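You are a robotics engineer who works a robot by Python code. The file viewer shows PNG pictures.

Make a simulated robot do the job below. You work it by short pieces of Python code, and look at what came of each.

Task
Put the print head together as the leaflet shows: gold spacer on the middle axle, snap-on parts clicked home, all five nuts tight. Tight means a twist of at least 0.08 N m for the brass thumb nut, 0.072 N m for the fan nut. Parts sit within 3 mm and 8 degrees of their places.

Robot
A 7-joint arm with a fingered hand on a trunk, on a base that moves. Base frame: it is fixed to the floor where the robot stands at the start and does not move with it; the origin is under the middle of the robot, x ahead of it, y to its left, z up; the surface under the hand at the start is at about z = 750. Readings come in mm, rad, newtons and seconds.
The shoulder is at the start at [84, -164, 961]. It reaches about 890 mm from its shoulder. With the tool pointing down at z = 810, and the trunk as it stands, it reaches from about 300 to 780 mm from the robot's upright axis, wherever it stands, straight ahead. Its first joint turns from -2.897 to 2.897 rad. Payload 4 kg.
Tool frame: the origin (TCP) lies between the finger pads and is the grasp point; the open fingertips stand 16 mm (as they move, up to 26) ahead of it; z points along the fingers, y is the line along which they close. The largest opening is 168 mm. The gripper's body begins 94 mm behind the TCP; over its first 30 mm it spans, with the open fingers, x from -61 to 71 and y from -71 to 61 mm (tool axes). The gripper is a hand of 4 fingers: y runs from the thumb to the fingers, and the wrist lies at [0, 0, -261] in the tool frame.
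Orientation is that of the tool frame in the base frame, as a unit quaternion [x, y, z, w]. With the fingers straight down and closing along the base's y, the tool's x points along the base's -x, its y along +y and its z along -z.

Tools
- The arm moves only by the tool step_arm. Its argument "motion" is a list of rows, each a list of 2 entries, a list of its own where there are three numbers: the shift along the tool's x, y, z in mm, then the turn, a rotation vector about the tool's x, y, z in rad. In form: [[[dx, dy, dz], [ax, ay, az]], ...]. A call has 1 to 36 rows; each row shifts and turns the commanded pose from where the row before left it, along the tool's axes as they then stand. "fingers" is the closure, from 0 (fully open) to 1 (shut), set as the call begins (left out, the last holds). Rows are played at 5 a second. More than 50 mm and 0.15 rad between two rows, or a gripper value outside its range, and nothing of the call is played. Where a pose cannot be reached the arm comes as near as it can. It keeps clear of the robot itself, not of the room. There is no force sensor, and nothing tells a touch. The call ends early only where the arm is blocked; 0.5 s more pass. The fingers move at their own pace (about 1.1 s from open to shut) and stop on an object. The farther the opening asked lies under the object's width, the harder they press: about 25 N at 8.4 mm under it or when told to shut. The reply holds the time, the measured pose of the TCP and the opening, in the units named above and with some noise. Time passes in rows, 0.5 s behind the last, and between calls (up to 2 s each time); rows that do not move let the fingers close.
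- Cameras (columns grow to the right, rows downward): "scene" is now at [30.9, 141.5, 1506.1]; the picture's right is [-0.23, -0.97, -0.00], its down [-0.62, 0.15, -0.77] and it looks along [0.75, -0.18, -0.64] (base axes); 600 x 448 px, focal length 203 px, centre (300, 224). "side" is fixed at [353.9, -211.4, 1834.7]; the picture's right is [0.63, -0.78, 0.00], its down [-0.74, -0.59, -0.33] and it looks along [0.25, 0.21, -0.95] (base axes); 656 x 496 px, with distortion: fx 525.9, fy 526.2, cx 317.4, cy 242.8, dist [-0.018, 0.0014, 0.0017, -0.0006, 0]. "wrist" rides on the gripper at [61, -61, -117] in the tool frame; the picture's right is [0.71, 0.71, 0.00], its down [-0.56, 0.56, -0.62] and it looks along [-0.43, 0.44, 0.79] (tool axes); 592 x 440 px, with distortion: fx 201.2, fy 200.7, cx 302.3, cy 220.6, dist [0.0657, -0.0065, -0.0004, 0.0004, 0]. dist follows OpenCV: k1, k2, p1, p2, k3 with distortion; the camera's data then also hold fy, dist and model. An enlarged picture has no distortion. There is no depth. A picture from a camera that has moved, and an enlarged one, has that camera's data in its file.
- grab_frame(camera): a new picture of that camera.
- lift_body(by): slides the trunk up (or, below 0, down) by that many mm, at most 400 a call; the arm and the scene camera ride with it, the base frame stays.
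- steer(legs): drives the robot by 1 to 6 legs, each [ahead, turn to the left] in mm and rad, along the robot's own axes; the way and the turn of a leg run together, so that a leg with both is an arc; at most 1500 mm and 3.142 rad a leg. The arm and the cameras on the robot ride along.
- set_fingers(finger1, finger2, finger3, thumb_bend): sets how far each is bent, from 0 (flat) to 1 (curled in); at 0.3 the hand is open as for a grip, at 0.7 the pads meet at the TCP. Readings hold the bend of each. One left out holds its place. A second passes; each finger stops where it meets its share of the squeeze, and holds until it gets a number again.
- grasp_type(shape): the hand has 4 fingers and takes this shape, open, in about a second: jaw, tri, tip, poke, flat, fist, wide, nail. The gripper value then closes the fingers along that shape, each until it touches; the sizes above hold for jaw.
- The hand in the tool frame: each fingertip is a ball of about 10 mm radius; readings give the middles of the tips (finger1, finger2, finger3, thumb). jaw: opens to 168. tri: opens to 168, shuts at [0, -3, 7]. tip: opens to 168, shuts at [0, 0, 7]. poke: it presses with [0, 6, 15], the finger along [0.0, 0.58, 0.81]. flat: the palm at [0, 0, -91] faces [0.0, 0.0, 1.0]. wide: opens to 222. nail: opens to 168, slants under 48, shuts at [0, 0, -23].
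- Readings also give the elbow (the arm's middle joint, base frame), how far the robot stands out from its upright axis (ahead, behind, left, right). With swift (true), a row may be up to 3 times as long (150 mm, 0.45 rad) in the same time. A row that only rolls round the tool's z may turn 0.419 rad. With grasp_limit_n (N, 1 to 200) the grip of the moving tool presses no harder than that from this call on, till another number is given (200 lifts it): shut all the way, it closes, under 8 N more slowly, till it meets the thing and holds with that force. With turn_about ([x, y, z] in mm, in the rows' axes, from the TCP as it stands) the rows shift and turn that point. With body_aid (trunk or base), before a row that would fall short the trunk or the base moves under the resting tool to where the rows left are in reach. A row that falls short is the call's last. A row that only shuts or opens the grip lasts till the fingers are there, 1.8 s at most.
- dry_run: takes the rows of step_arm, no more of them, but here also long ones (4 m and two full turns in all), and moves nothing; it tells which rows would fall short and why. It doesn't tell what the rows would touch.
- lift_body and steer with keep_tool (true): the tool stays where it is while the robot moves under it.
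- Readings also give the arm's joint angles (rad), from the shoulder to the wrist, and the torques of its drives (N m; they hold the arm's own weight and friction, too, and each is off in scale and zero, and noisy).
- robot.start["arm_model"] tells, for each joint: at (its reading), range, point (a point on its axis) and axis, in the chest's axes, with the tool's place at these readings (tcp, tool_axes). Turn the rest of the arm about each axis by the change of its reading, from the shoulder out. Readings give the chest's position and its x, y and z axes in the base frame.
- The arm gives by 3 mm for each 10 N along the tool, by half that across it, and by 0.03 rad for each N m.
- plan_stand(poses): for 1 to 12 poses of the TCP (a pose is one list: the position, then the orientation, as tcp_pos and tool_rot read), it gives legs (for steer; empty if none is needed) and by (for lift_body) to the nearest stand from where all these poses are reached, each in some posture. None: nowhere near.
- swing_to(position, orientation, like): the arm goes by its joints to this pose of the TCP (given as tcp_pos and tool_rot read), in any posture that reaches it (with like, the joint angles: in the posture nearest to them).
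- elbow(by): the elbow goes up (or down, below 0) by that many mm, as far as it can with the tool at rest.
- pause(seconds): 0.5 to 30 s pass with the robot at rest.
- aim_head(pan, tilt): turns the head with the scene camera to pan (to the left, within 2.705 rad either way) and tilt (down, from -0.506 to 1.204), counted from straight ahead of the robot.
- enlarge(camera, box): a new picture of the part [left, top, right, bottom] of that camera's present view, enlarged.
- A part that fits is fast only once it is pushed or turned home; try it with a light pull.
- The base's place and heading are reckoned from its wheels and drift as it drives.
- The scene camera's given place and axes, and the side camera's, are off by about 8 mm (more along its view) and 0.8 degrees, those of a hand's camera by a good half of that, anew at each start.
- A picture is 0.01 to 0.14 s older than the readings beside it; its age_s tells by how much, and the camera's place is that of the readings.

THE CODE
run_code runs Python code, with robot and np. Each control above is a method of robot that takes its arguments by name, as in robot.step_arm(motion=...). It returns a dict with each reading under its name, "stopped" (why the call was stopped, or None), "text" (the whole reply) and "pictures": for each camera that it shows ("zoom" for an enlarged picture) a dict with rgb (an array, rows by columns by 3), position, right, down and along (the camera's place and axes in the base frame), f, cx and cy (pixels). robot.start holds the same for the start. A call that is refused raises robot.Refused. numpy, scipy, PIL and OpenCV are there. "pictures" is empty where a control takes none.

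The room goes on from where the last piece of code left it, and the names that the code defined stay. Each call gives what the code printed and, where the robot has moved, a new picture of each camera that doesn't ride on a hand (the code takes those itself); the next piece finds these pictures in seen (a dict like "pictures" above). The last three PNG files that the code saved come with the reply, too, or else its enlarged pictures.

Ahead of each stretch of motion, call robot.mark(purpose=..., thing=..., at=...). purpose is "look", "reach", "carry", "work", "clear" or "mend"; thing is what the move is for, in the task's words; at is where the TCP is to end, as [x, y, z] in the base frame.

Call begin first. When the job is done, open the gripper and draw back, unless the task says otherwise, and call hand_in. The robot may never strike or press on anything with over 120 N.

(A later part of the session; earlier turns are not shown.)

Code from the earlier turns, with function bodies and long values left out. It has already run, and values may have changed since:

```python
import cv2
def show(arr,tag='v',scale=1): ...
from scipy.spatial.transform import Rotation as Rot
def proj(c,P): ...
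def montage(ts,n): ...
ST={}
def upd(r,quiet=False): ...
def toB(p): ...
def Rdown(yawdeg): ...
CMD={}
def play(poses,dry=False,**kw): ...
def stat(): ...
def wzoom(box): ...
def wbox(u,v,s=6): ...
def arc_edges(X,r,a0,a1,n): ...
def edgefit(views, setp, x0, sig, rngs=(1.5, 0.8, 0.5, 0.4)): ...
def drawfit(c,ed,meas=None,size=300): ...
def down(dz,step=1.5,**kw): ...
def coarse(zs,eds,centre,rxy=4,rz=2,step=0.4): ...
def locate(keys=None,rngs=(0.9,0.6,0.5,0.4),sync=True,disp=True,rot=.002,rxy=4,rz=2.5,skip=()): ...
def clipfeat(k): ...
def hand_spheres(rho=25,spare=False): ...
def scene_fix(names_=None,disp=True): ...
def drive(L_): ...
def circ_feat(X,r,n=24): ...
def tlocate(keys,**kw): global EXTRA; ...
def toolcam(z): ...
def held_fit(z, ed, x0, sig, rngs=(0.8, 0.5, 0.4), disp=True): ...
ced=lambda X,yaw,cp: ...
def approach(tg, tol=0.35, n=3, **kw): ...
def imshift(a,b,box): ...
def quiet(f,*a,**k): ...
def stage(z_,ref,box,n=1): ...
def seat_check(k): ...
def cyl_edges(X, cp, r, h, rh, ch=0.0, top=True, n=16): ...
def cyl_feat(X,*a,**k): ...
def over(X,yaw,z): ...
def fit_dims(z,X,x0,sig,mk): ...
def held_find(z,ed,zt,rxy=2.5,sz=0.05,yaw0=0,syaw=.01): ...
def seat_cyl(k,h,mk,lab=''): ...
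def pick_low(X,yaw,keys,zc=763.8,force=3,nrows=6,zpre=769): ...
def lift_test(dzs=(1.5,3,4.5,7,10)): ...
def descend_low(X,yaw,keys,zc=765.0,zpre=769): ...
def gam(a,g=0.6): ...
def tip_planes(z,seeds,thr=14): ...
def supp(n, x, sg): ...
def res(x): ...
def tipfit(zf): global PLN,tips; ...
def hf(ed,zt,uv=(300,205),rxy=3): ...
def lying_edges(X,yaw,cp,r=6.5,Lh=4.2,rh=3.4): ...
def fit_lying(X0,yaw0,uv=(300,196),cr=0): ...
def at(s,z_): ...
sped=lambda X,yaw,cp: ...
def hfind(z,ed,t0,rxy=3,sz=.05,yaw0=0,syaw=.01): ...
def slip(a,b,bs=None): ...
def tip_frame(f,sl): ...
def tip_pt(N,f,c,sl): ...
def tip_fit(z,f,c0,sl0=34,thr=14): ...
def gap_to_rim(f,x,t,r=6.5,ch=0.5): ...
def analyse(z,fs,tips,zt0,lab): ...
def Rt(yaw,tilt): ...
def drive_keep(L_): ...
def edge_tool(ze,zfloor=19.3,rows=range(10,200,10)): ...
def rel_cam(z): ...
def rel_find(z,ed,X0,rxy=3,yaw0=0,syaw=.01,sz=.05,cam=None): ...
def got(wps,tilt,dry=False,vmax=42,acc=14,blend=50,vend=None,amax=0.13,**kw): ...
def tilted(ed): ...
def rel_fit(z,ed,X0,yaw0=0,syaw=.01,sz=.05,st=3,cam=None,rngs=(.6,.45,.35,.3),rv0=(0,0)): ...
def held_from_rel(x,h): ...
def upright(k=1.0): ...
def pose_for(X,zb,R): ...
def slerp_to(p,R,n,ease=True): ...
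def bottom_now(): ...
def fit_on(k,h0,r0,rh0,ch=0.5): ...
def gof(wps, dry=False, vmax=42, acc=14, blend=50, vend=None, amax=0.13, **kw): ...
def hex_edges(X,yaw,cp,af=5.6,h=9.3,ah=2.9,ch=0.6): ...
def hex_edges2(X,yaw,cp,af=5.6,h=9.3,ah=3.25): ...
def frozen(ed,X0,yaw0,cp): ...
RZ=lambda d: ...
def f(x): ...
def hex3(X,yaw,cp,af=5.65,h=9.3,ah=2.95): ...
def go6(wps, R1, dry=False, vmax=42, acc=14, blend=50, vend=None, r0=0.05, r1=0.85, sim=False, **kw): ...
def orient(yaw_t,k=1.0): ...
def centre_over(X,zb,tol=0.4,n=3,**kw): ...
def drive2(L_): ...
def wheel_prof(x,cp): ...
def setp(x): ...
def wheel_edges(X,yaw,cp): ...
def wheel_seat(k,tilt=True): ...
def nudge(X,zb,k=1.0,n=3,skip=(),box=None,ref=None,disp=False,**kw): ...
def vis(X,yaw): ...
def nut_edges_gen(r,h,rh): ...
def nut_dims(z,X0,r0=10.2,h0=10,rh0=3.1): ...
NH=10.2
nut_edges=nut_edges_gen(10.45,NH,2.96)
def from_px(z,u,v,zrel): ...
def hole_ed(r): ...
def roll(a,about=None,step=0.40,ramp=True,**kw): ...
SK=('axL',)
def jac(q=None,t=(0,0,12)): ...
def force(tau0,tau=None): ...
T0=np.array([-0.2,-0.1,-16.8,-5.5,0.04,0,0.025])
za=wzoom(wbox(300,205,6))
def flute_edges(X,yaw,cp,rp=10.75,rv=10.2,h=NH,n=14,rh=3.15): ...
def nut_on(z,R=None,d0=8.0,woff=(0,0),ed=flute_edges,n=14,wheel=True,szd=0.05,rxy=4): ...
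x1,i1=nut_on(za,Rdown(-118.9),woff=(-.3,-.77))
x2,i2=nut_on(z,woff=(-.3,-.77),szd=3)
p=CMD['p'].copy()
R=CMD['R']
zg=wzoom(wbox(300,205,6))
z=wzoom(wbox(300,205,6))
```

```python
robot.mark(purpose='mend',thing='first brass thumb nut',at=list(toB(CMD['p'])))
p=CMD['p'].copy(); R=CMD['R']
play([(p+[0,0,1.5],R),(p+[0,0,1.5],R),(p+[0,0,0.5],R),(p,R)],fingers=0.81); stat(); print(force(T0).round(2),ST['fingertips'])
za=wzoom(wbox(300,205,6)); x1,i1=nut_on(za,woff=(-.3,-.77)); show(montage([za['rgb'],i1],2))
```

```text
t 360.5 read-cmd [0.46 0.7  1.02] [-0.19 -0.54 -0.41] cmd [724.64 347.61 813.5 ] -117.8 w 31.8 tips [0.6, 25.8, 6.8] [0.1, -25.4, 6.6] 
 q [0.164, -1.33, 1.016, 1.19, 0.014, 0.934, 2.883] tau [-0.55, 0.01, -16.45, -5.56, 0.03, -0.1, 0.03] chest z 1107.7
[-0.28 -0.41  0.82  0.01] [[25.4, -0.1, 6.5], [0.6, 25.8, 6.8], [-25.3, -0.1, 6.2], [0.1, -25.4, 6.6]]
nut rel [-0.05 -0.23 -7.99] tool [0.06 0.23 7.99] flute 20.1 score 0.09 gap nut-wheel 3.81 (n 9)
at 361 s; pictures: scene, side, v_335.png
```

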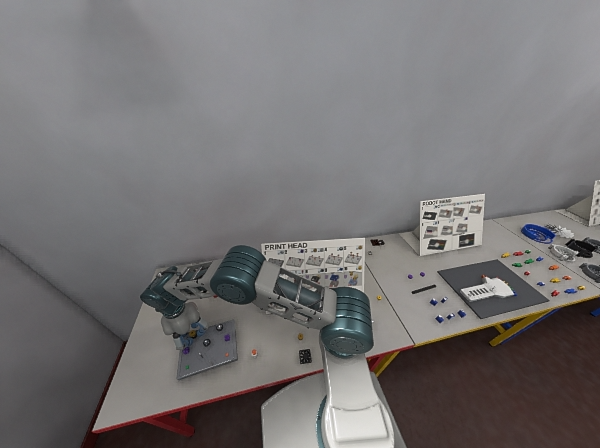

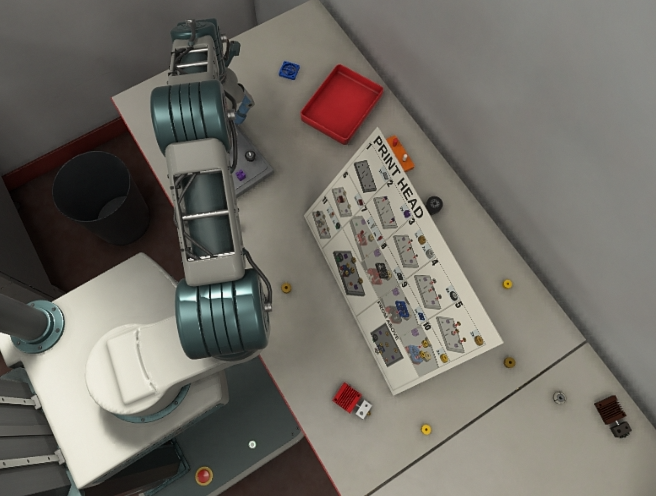

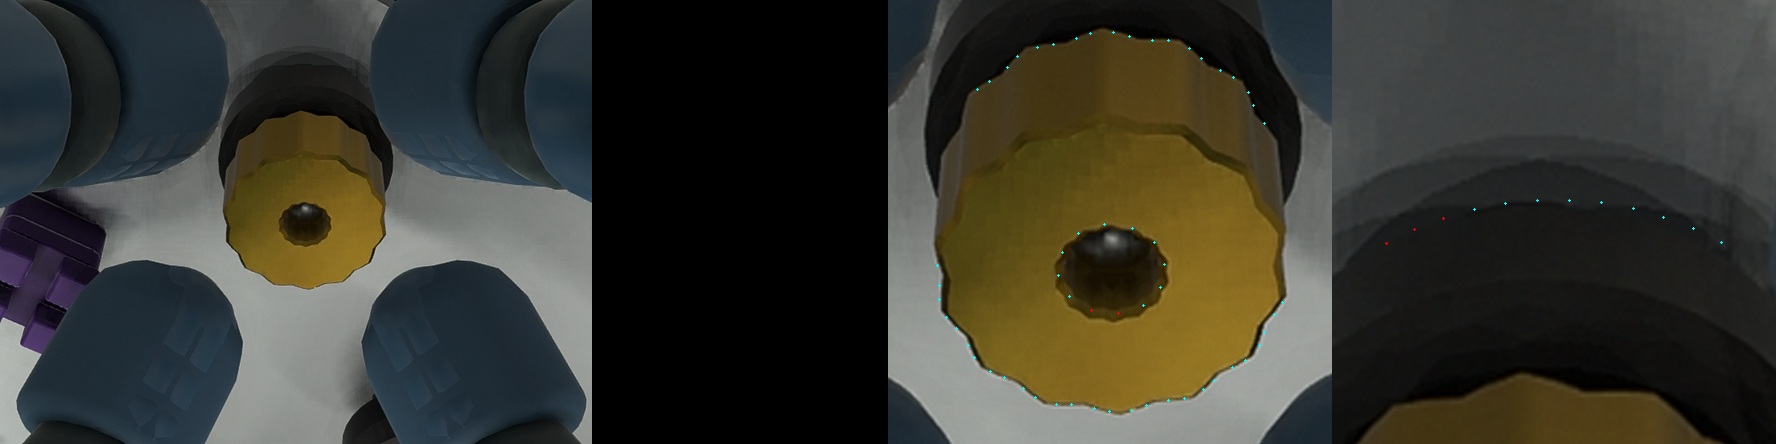

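```python
robot.mark(purpose='work',thing='first brass thumb nut',at=list(toB(CMD['p']+[0,0,-4.5])))
roll(-5.66,step=0.415)
z=wzoom(wbox(300,205,6)); x2,i2=nut_on(z,woff=(-.3,-.77),wheel=False)
p=CMD['p'].copy(); R=CMD['R']; q=p+[x2[0]*.7,x2[1]*.7,-4.3]
play(slerp_to(q,R,2)); zo=wzoom(wbox(300,215,6)); x3,i3=nut_on(zo,d0=3.7,wheel=False); TF0=np.array(ST['joint torques']); print(TF0)
play([(q,R)]*4,fingers=1.0,grasp_limit_n=8); print('gripped',force(TF0).round(2),ST['fingertips'],ST['grip_width'])
zg=wzoom(wbox(300,215,6))
roll(0.6,about=(0.3,0.3),step=0.2,ramp=False); stat(); print(force(TF0).round(3),ST['fingertips'])
z=wzoom(wbox(300,215,6)); show(montage([zo['rgb'],zg['rgb'],z['rgb']],3))
```

```text
nut rel [ 1.25 -0.03 -8.  ] tool [ 0.58 -1.1   8.  ] flute 19.8 score 0.07 
nut rel [ 0.3  -0.13 -3.71] tool [ 0.25 -0.21  3.71] flute 20.0 score 0.14 
[ -0.68   0.29 -16.53  -5.76   0.09   0.     0.01]
gripped [ 0.28 -0.06  0.18  0.01] [[17.4, 0.5, 6.3], [0.5, 16.8, 7.3], [-17.6, -0.4, 7.3], [0.3, -15.0, 6.8]] 14.6
t 367.7 read-cmd [2.29 1.37 0.92] [ 0.02 -0.5  -0.84] cmd [725.71 347.45 809.2 ] 172.2 w 14.2 tips [0.5, 16.8, 7.3] [0.3, -15.0, 6.8] 
 q [0.216, -1.384, 1.059, 1.117, 0.01, 0.96, -2.168] tau [-0.66, 0.01, -16.02, -5.46, 0.11, -0.01, -0.01] chest z 1107.7
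[ 0.01 -0.02  1.08 -0.02] [[16.8, -0.2, 5.9], [0.5, 16.8, 7.3], [-16.3, 0.3, 5.8], [0.3, -15.0, 6.8]]
at 368 s; pictures: scene, side, v_336.png
```

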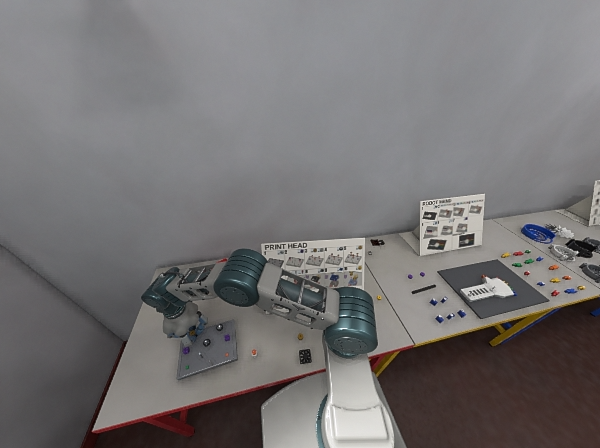

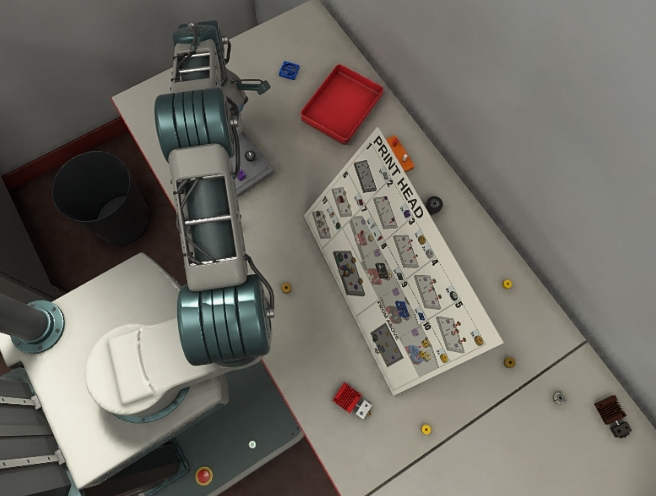

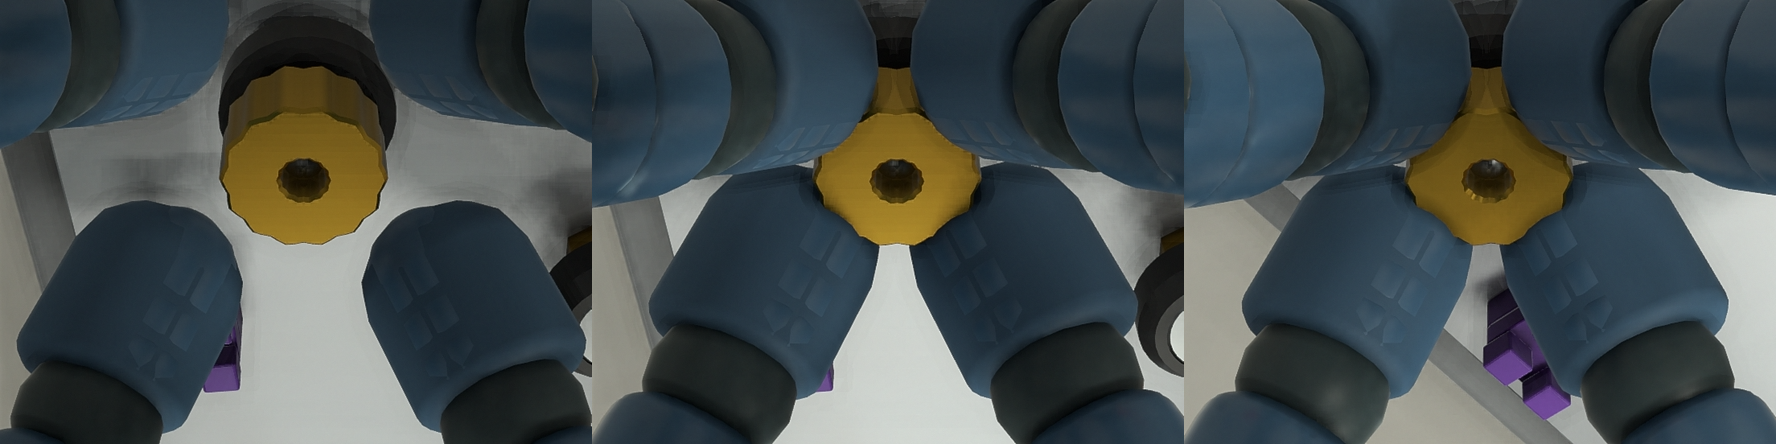

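```python
down(1.1); print(force(TF0).round(3))
roll(5.05,about=(0.3,0.3),step=0.415); stat(); print(force(TF0).round(3),ST['fingertips'])
z2=wzoom(wbox(300,215,6))
def holecrop(z,c,s=7,r=36):
    I=z['rgb'][int(c[1])-r:int(c[1])+r,int(c[0])-r:int(c[0])+r]; I=(255*(I/255.)**0.55).astype(np.uint8); return cv2.resize(I,None,fx=s,fy=s,interpolation=cv2.INTER_CUBIC)
show(montage([z2['rgb'],holecrop(za,(305,224)),holecrop(z2,(305,181))],3))
```

```text
t 368.4 read-cmd [2.39 1.47 1.82] [-0.05 -0.41 -0.6 ] cmd [725.71 347.45 808.1 ] 172.2 w 14.3 tips [0.5, 16.8, 7.3] [0.3, -15.0, 6.8] 
 q [0.213, -1.381, 1.061, 1.115, 0.012, 0.962, -2.171] tau [-0.43, -0.09, -15.8, -4.99, 0.0, -0.16, 0.04] chest z 1107.8
[ 0.12 -0.44  2.35  0.03]
t 371.8 read-cmd [1.46 0.92 1.22] [ 0.11 -0.26 -0.98] cmd [725.24 347.6  808.1 ] -117.2 w 14.1 tips [0.5, 16.8, 7.3] [0.3, -15.0, 6.8] 
 q [0.162, -1.321, 1.026, 1.187, 0.0, 0.925, 2.887] tau [0.33, 1.23, -14.85, -4.54, 0.43, -0.12, 0.05] chest z 1107.7
[-1.23  0.9   4.19  0.04] [[16.6, 0.0, 5.4], [0.5, 16.8, 7.3], [-16.4, -0.2, 7.6], [0.3, -15.0, 6.8]]
at 372 s; pictures: scene, side, v_337.png
```

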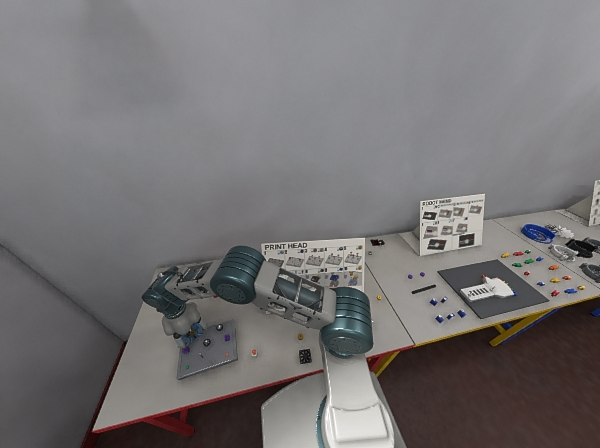

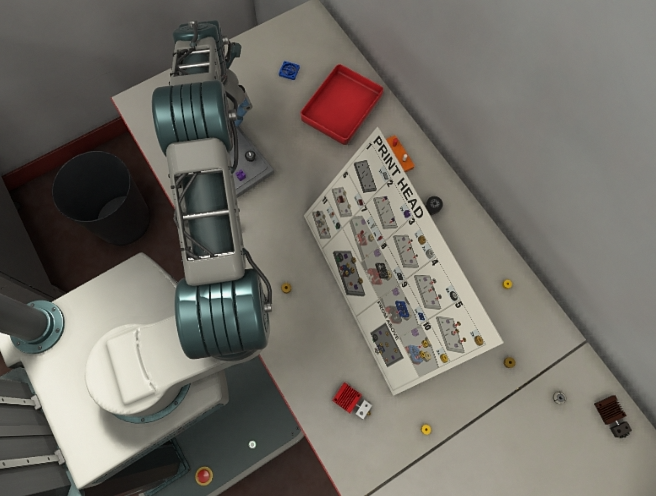

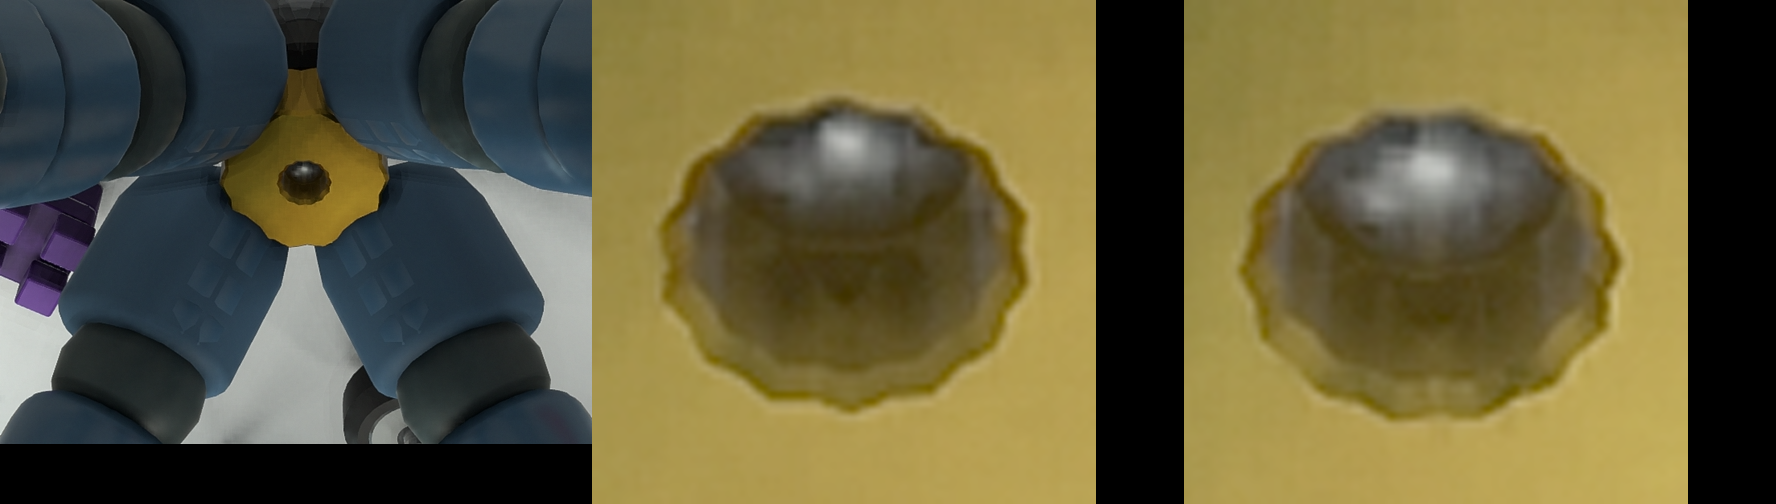

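```python
def regrip(dz=-0.8,back=5.66,f=0.82,lim=8,d0=3.7,ed=flute_edges,n=14,rows=3):
    p=CMD['p'].copy(); R=CMD['R']
    play([(p,R)]*2,fingers=f)
    roll(-back,step=0.415)
    zo=wzoom(wbox(300,215,6)); x,im=nut_on(zo,d0=d0,wheel=False,ed=ed,n=n); tf=np.array(ST['joint torques'])
    p=CMD['p'].copy(); R=CMD['R']; q=p+[x[0]*.5,x[1]*.5,dz]
    play(slerp_to(q,R,2)+[(q,R)]*(rows-2),fingers=1.0,grasp_limit_n=lim); print('gripped',force(tf).round(2),ST['grip_width'])
    return zo,tf
def hole_c(z,c0=(305,183)):
    X=from_px(z,*c0,-3.7); x,im=quiet(rel_find,z,hole_ed(3.2),X,rxy=1.5,sz=0.02); return proj(rel_cam(z),x[:3])
zo,TF0=regrip(dz=-0.3,lim=6,rows=4)
roll(5.66,about=(0.3,0.3),step=0.415); stat(); print(force(TF0).round(3),ST['fingertips'])
z3=wzoom(wbox(300,215,6))
show(montage([z3['rgb'],holecrop(z2,(305,183)),holecrop(z3,(305,183))],3))
```

```text
nut rel [ 0.23  0.05 -3.69] tool [ 0.06 -0.22  3.69] flute 6.1 score 0.1 
gripped [ 0.15 -0.3  -0.46 -0.06] 15.4
t 381.6 read-cmd [1.   1.5  0.62] [ 0.2  -0.4  -0.76] cmd [725.1  347.62 807.8 ] -117.2 w 15.0 tips [0.5, 17.4, 6.9] [0.1, -17.4, 7.1] 
 q [0.18, -1.344, 1.038, 1.168, 0.005, 0.93, 2.88] tau [-0.18, -0.49, -17.16, -5.5, 0.07, -0.27, 0.0] chest z 1108.4
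[-0.36 -0.33 -0.47 -0.07] [[16.9, 1.0, 6.1], [0.5, 17.4, 6.9], [-16.5, 0.9, 6.0], [0.1, -17.4, 7.1]]
at 382 s; pictures: scene, side, v_338.png
```

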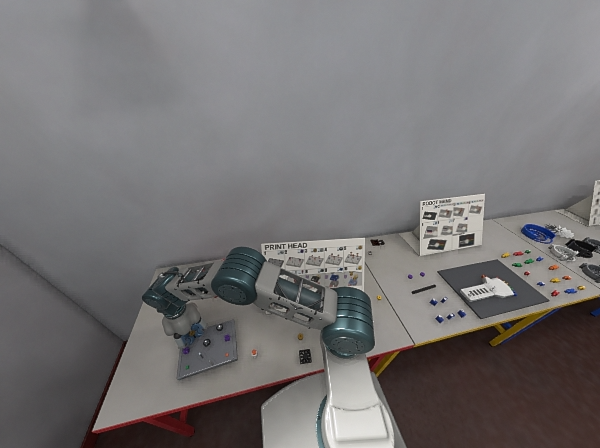

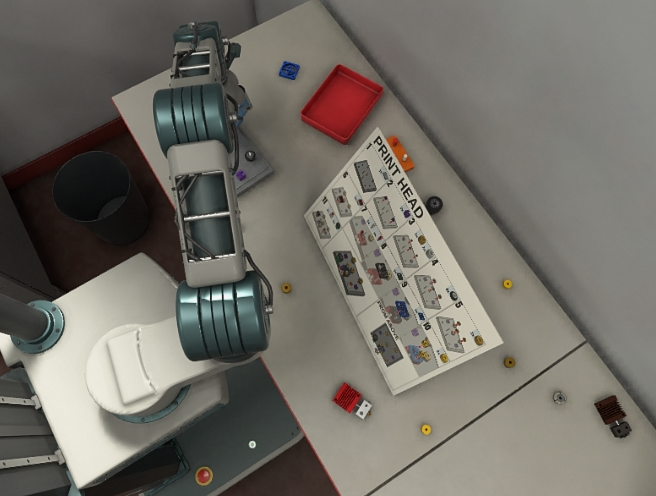

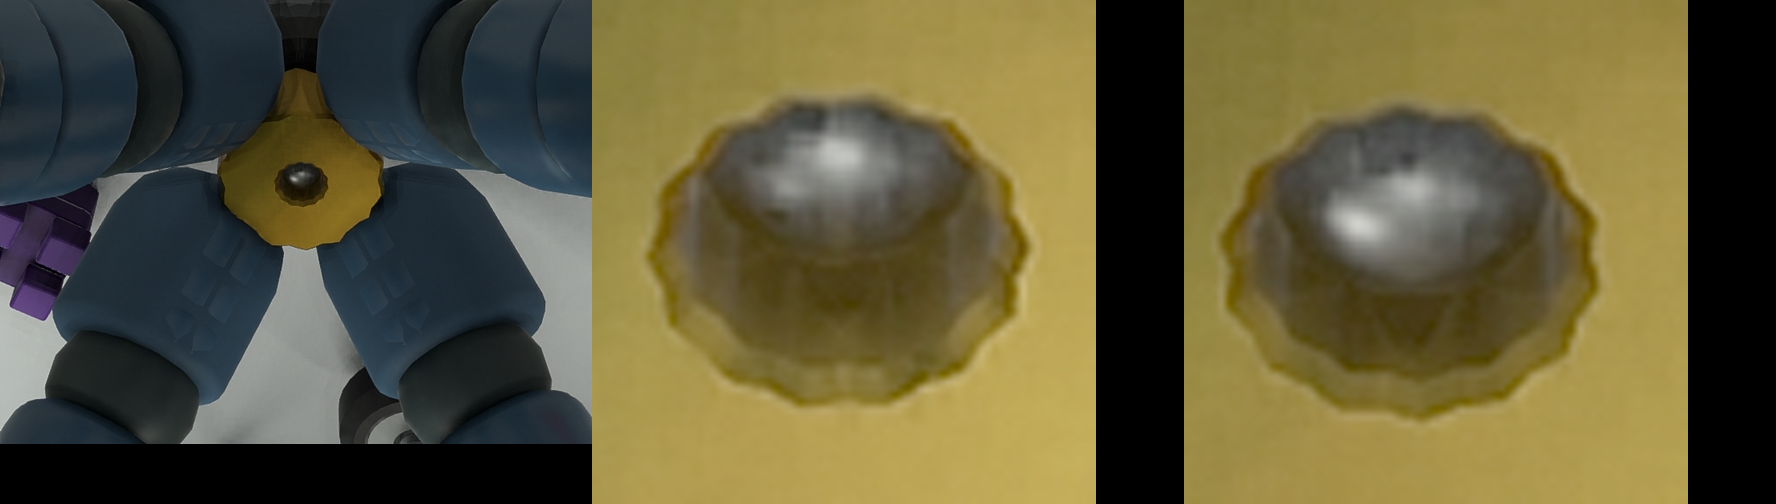

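```python
for i in range(4):
    r=robot.grab_frame(camera='wrist'); print({k:r[k] for k in r if k in('time_s','joint torques','tcp_pos')}, list(r.keys()) if i==0 else '')
r=robot.dry_run(motion=[[[0,0,0],[0,0,0]]]); print(r.keys())
```

```text
{} ['stopped', 'text', 'taken', 'pictures']
{} 
{} 
{} 
dict_keys(['stopped', 'text', 'every row is in reach', 'fingertips at the last pose, as now bent (base frame)', 'pictures'])
at 382 s; pictures: scene, side
```

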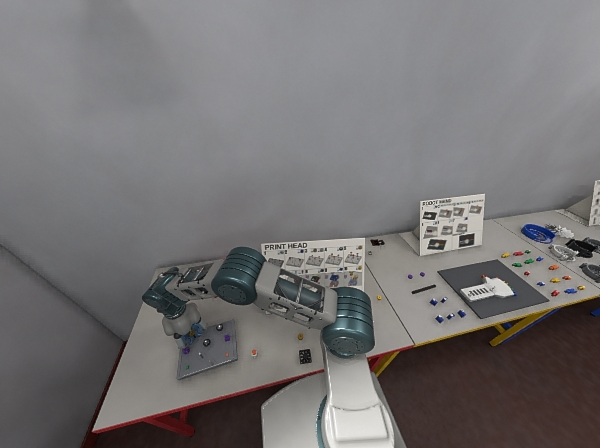

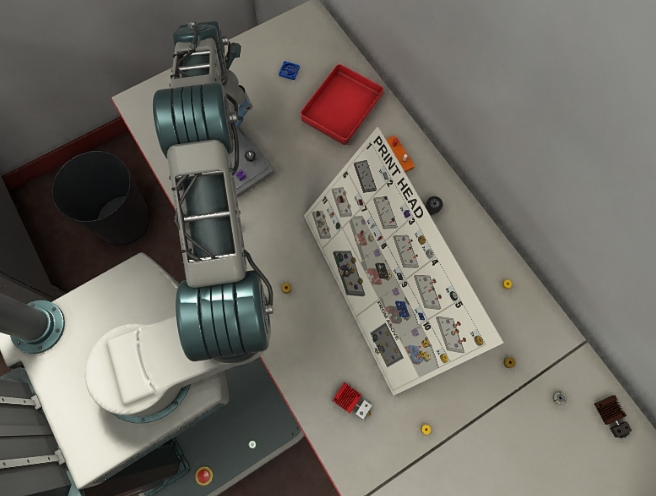

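```python
def tau7(n=4):
    v=[ST['joint torques'][6]]
    for i in range(n-1): upd(robot.pause(seconds=0.5)); v.append(ST['joint torques'][6])
    return np.mean(v),v
zo,TF0=regrip(dz=-0.8,lim=6,rows=4); ims=[wzoom(wbox(300,215,6))['rgb']]; done=0
for i in range(3):
    roll(5.66/3,about=(0.3,0.3),step=0.415,ramp=False); done+=5.66/3; t7=ST['joint torques'][6]; print(round(done,2),force(TF0).round(3),t7,ST['grip_width'])
    z4=wzoom(wbox(300,215,6)); ims.append(z4['rgb'])
    if abs(t7-0.03)>0.05: print(tau7()); break
stat()
show(montage([cv2.resize(I[50:290,180:420],None,fx=2,fy=2,interpolation=cv2.INTER_CUBIC) for I in ims],4)); show(montage([holecrop(z3,(303,183)),holecrop(z4,(303,183))],2))
```

```text
nut rel [ 0.1 -0.5 -3.7] tool [0.49 0.13 3.7 ] flute 20.9 score 0.09 
gripped [-1.99  0.51 -0.84 -0.02] 16.9
1.89 [-0.24  0.48 -4.01 -0.05] -0.01 16.8
3.77 [-1.14 -1.71 -2.77  0.02] 0.06 16.7
5.66 [-2.05 -0.53 -2.38  0.02] 0.06 16.6
t 392.5 read-cmd [ 1.11  0.25 -0.08] [-0.08 -0.1  -0.76] cmd [724.89 347.37 807.  ] -117.2 w 16.6 tips [-0.2, 17.5, 6.0] [-1.0, -16.4, 6.3] 
 q [0.173, -1.335, 1.04, 1.168, 0.005, 0.935, 2.882] tau [-0.22, 0.8, -18.6, -6.63, 0.33, -0.56, 0.06] chest z 1108.3
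at 393 s; pictures: scene, side, v_339.png, v_340.png
```

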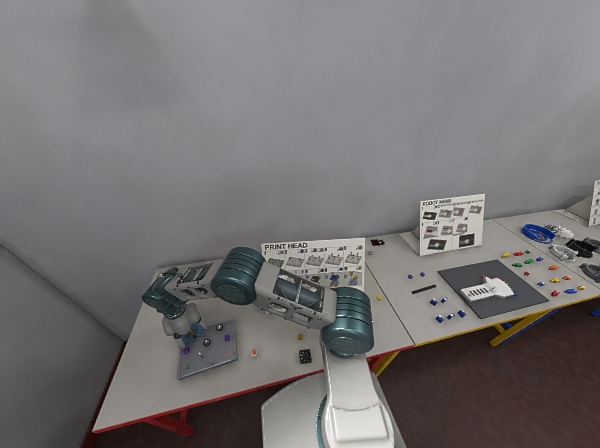

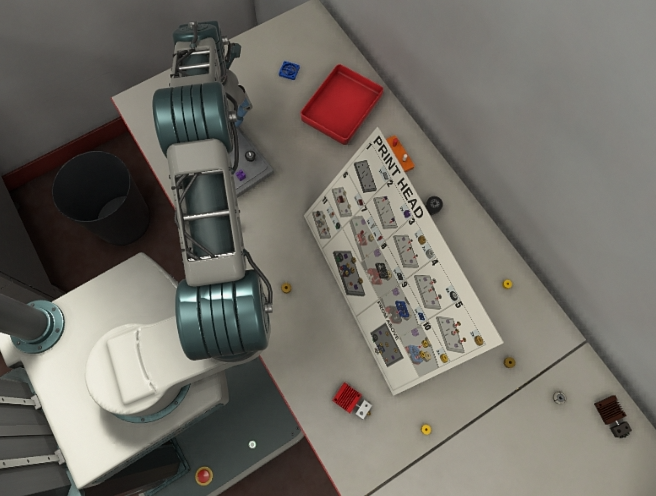

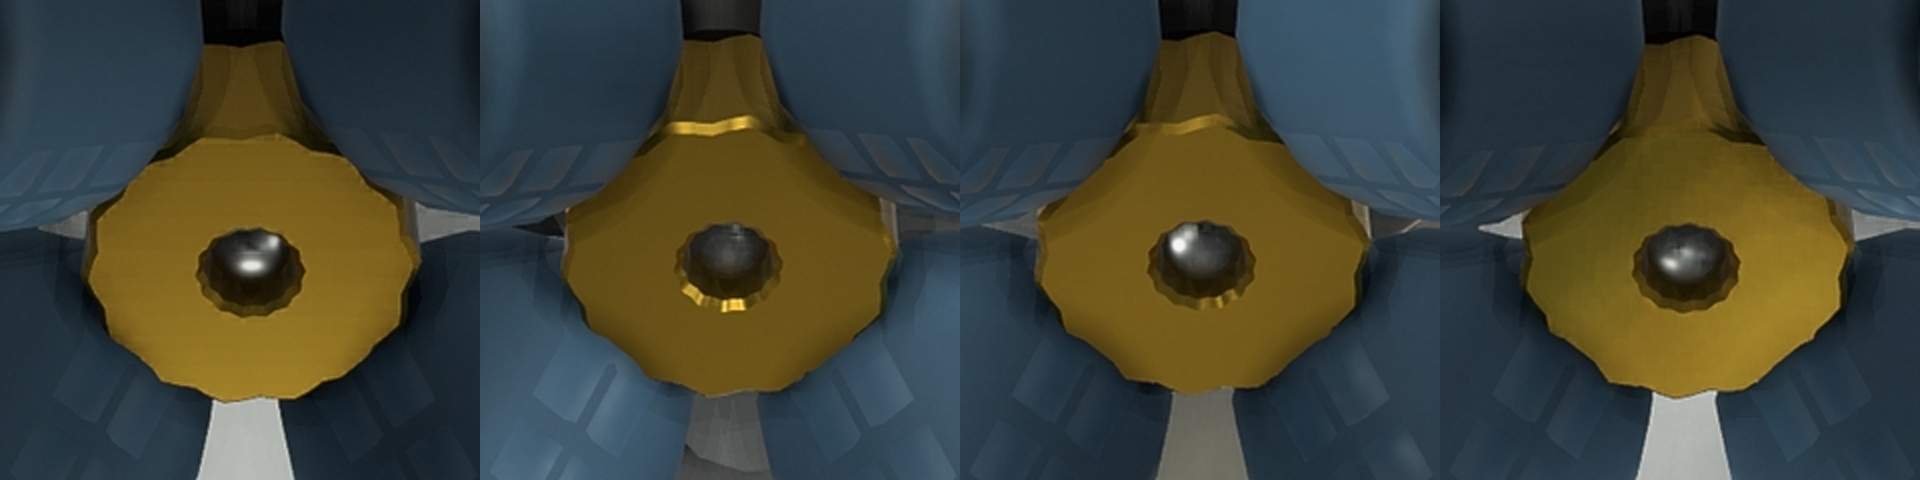

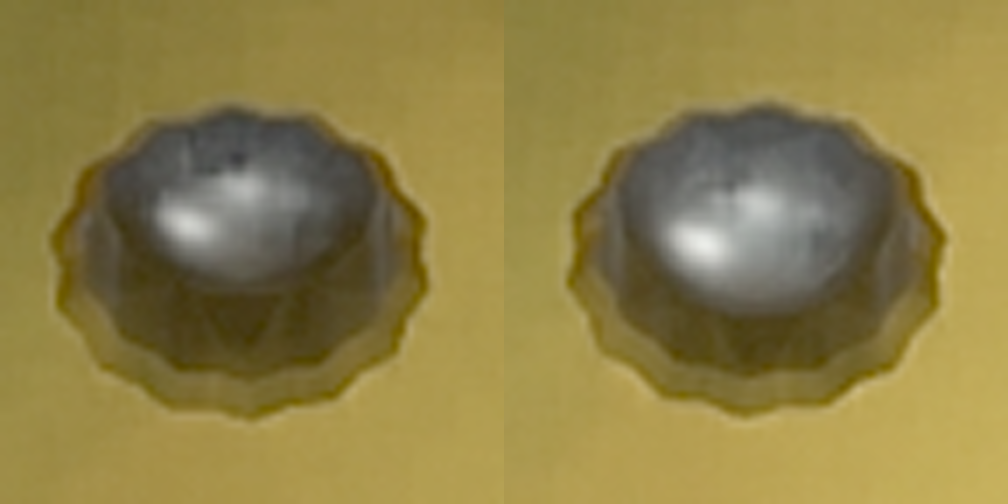

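```python
zo,TF0=regrip(dz=-1.3,lim=6,rows=4); ims=[wzoom(wbox(300,215,6))['rgb']]; done=0; z3=z4
for i in range(4):
    roll(5.66/4,about=(0.3,0.3),step=0.415,ramp=False); done+=5.66/4; t7=ST['joint torques'][6]; print(round(done,2),force(TF0).round(3),t7,ST['grip_width'])
    z4=wzoom(wbox(300,215,6)); ims.append(z4['rgb'])
    if t7>0.07:
        m,v=tau7(); print(m,v)
        if m>0.07: break
stat()
show(montage([cv2.resize(I[50:290,180:420],None,fx=1.6,fy=1.6,interpolation=cv2.INTER_CUBIC) for I in ims],5)); show(montage([holecrop(z3,(303,183)),holecrop(z4,(303,183))],2))
```

```text
nut rel [ 0.6   1.14 -3.7 ] tool [-0.74 -1.06  3.7 ] flute 13.2 score 0.17 
gripped [-0.74  0.21 -0.49 -0.04] 17.0
1.42 [-1.94  0.02  2.84  0.07] 0.13 17.1
0.165 [0.13, 0.19, 0.17, 0.17]
t 401.9 read-cmd [0.62 0.75 0.22] [ 0.01 -0.63 -0.32] cmd [725.48 347.47 805.7 ] 126.0 w 17.1 tips [0.0, 16.5, 6.6] [-0.4, -16.9, 6.1] 
 q [0.215, -1.382, 1.065, 1.122, 0.012, 0.949, -1.372] tau [0.76, 1.15, -15.72, -5.27, 0.64, -0.27, 0.17] chest z 1108.3
at 402 s; pictures: scene, side, v_341.png, v_342.png
```

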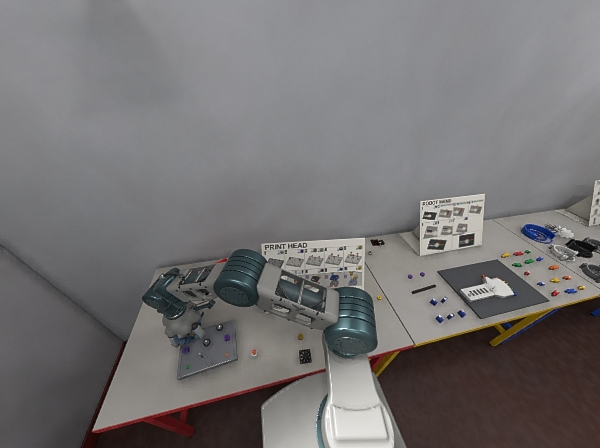

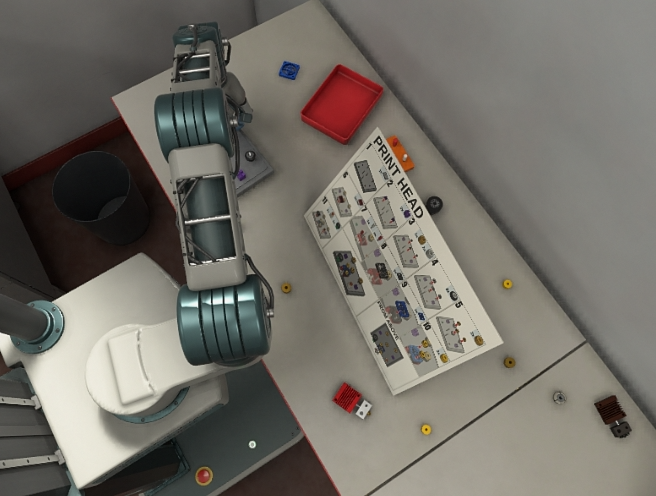

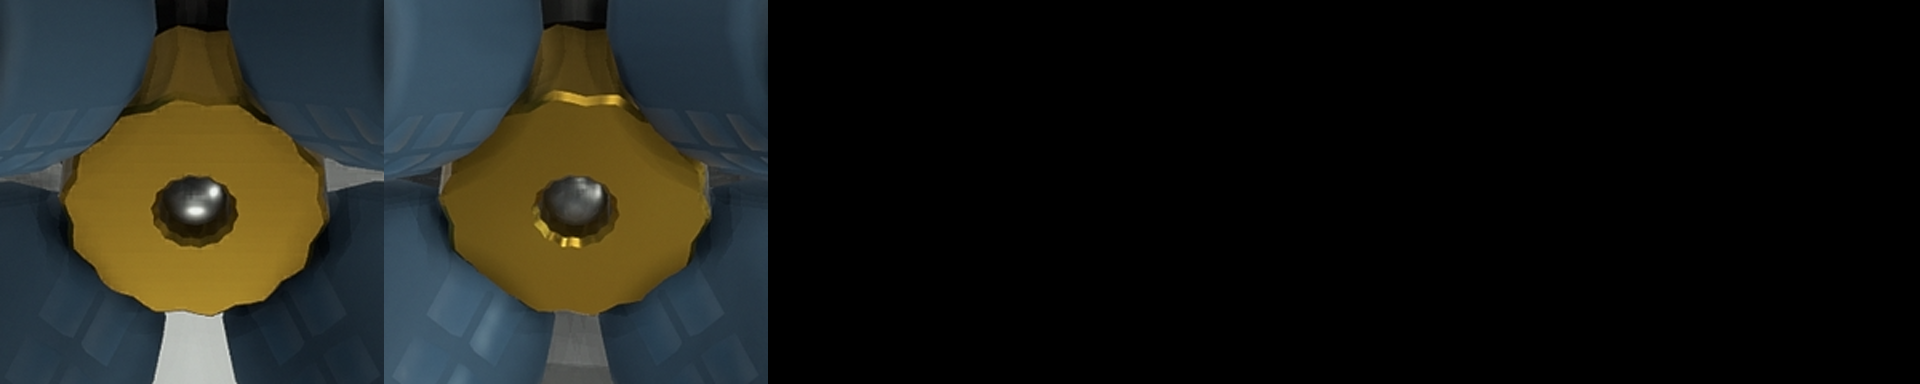

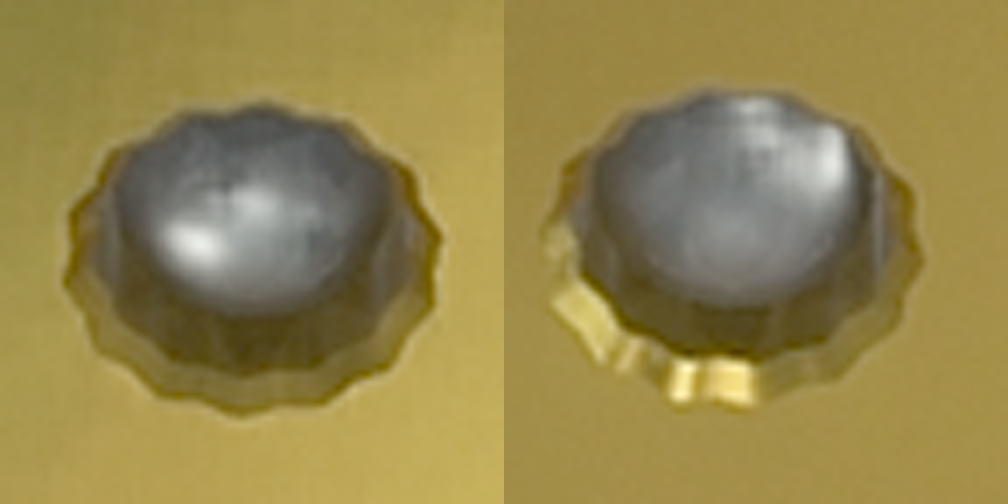

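```python
def flute_phase(z,R=None,d0=3.7,ed=flute_edges,n=14):
    x,im=quiet(nut_on,z,R,d0=d0,wheel=False,ed=ed,n=n,rxy=2); return x[3]%(360/n),im
f0,i0=flute_phase(z4)
p=CMD['p'].copy(); R=CMD['R']
play([(p+[0.2*k,0,0.5*k],R@Rot.from_rotvec([0,0,0.1*k]).as_matrix()) for k in (1,2)],grasp_limit_n=7,fingers=1.0); print(force(TF0).round(3)); print(tau7(5))
z5=wzoom(wbox(300,215,6)); f1,i1=flute_phase(z5); print(f0,f1,'hand turned -11.5'); show(montage([i0,i1],2))
```

```text
[-0.19  0.48 -1.69  0.1 ]
(np.float64(0.136), [0.16, 0.11, 0.14, 0.13, 0.14])
9.275440543930598 11.990855046028308 hand turned -11.5
at 405 s; pictures: scene, side, v_343.png
```

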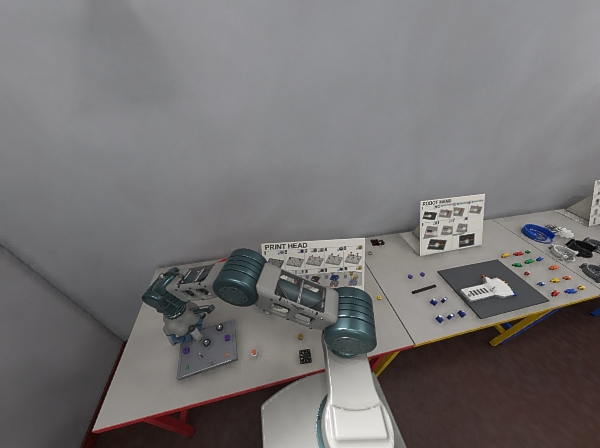

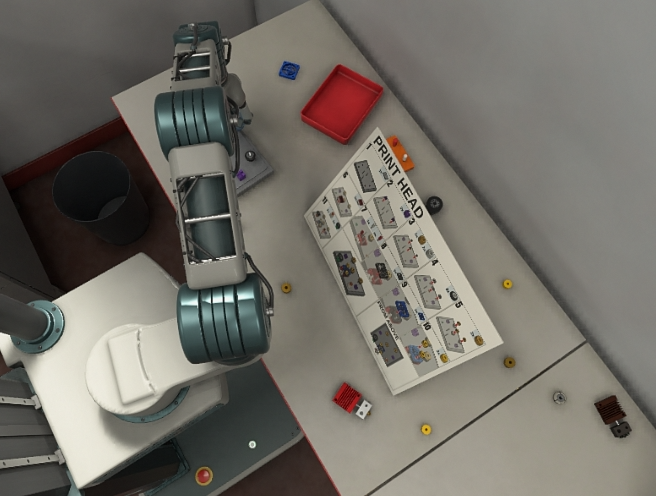

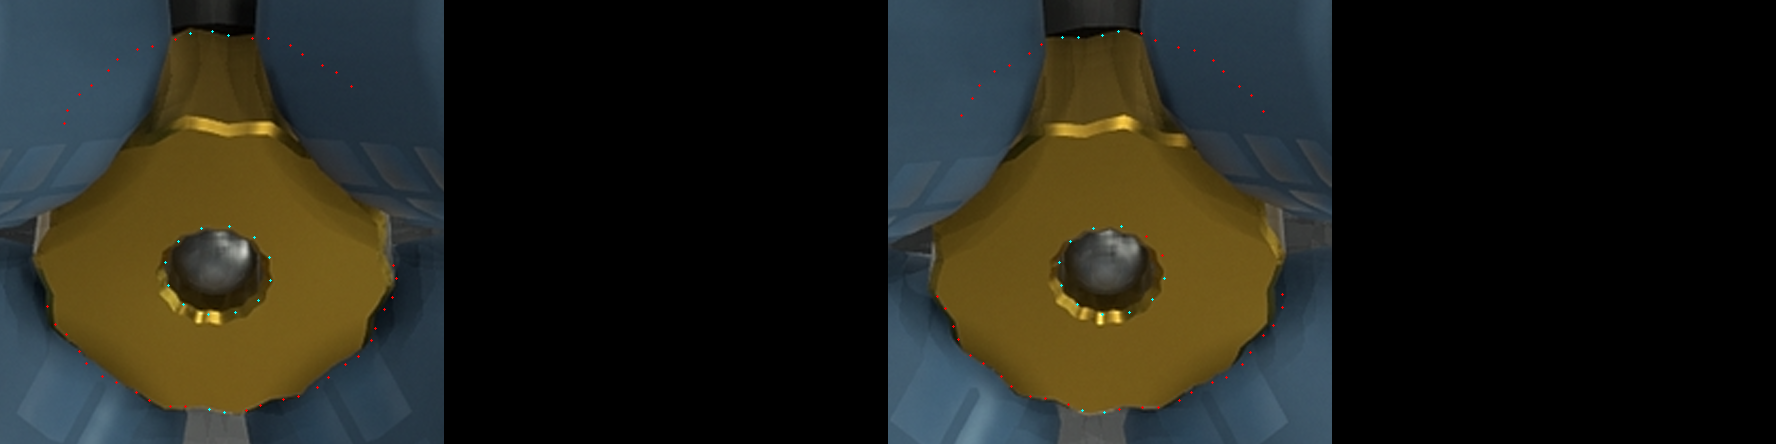

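```python
p=CMD['p'].copy(); R=CMD['R']
play([(p+[0,0,-0.3],R)]+[(p+[0,0,-0.3],R@Rot.from_rotvec([0,0,0.1*k]).as_matrix()) for k in (0.5,1.5,2.5)],grasp_limit_n=13,fingers=1.0); print(force(TF0).round(3),ST['grip_width'],ST['fingertips']); print(tau7(4))
z6=wzoom(wbox(300,215,6)); f2,i2=flute_phase(z6); print(f1,f2); show(montage([i1,i2],2))
```

```text
[-0.57 -0.03  0.51 -0.01] 16.6 [[17.7, 0.4, 6.4], [-0.8, 16.2, 7.1], [-15.8, 0.0, 5.3], [-0.6, -16.2, 6.3]]
(np.float64(0.085), [0.05, 0.1, 0.11, 0.08])
11.990855046028308 9.96497577190672
at 408 s; pictures: scene, side, v_344.png
```

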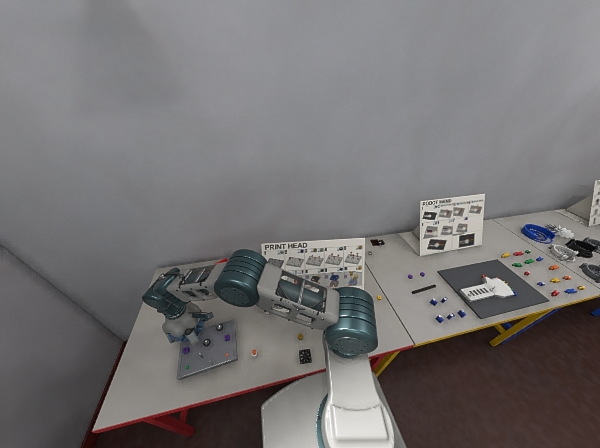

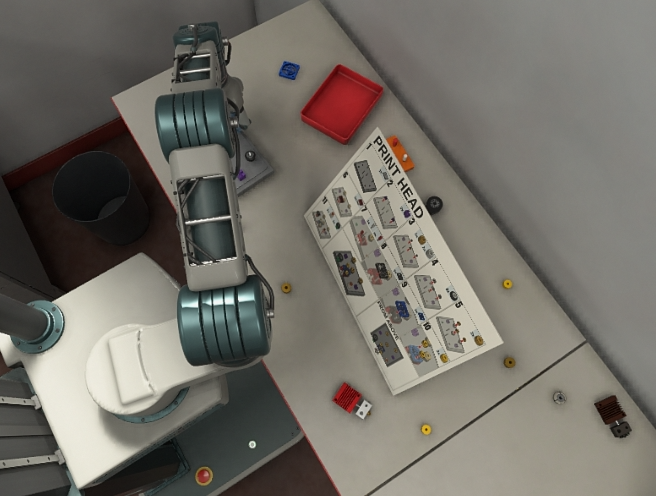

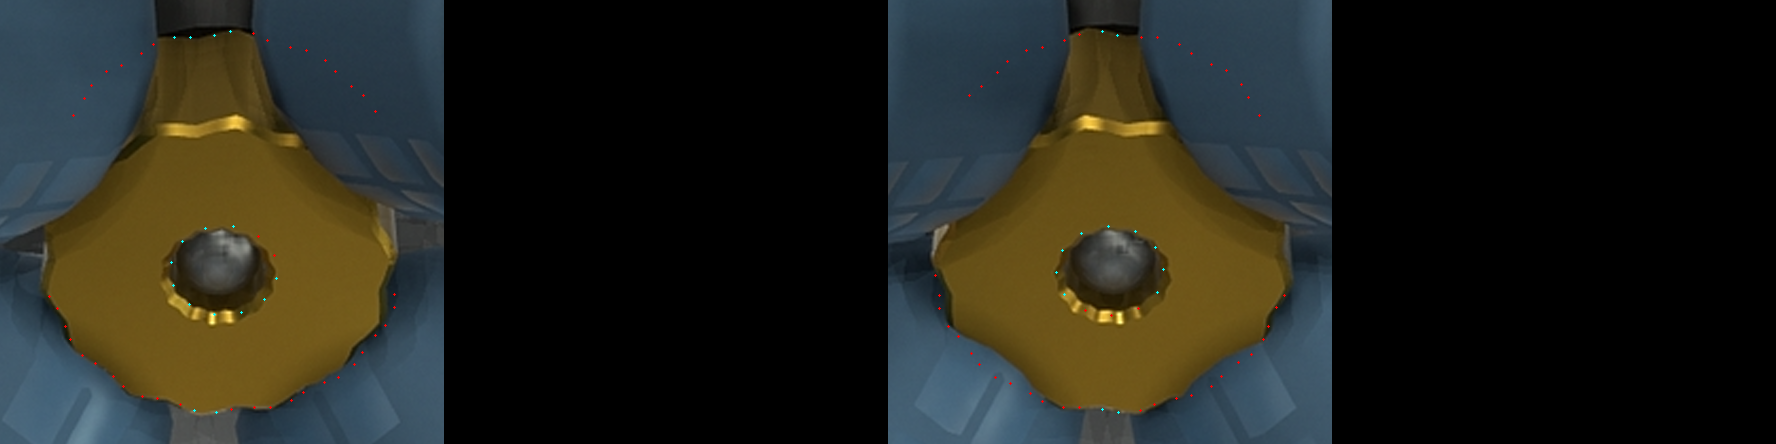

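```python
for i in range(4):
    roll(0.05,ramp=False); m,v=tau7(3); print(i,round(m-0.03,3),v,force(TF0).round(2))
    if m-0.03>0.16: break
z7=wzoom(wbox(300,215,6)); f3,i3=flute_phase(z7); print(f2,f3); show(montage([i2,i3],2))
```

```text
0 0.113 [0.13, 0.15, 0.15] [-2.06  0.88  0.42  0.09]
1 0.14 [0.17, 0.16, 0.18] [-2.11  0.72  0.4   0.12]
2 0.177 [0.22, 0.2, 0.2] [-2.15  0.87 -1.91  0.14]
9.96497577190672 14.775253713794672
at 414 s; pictures: scene, side, v_345.png
```

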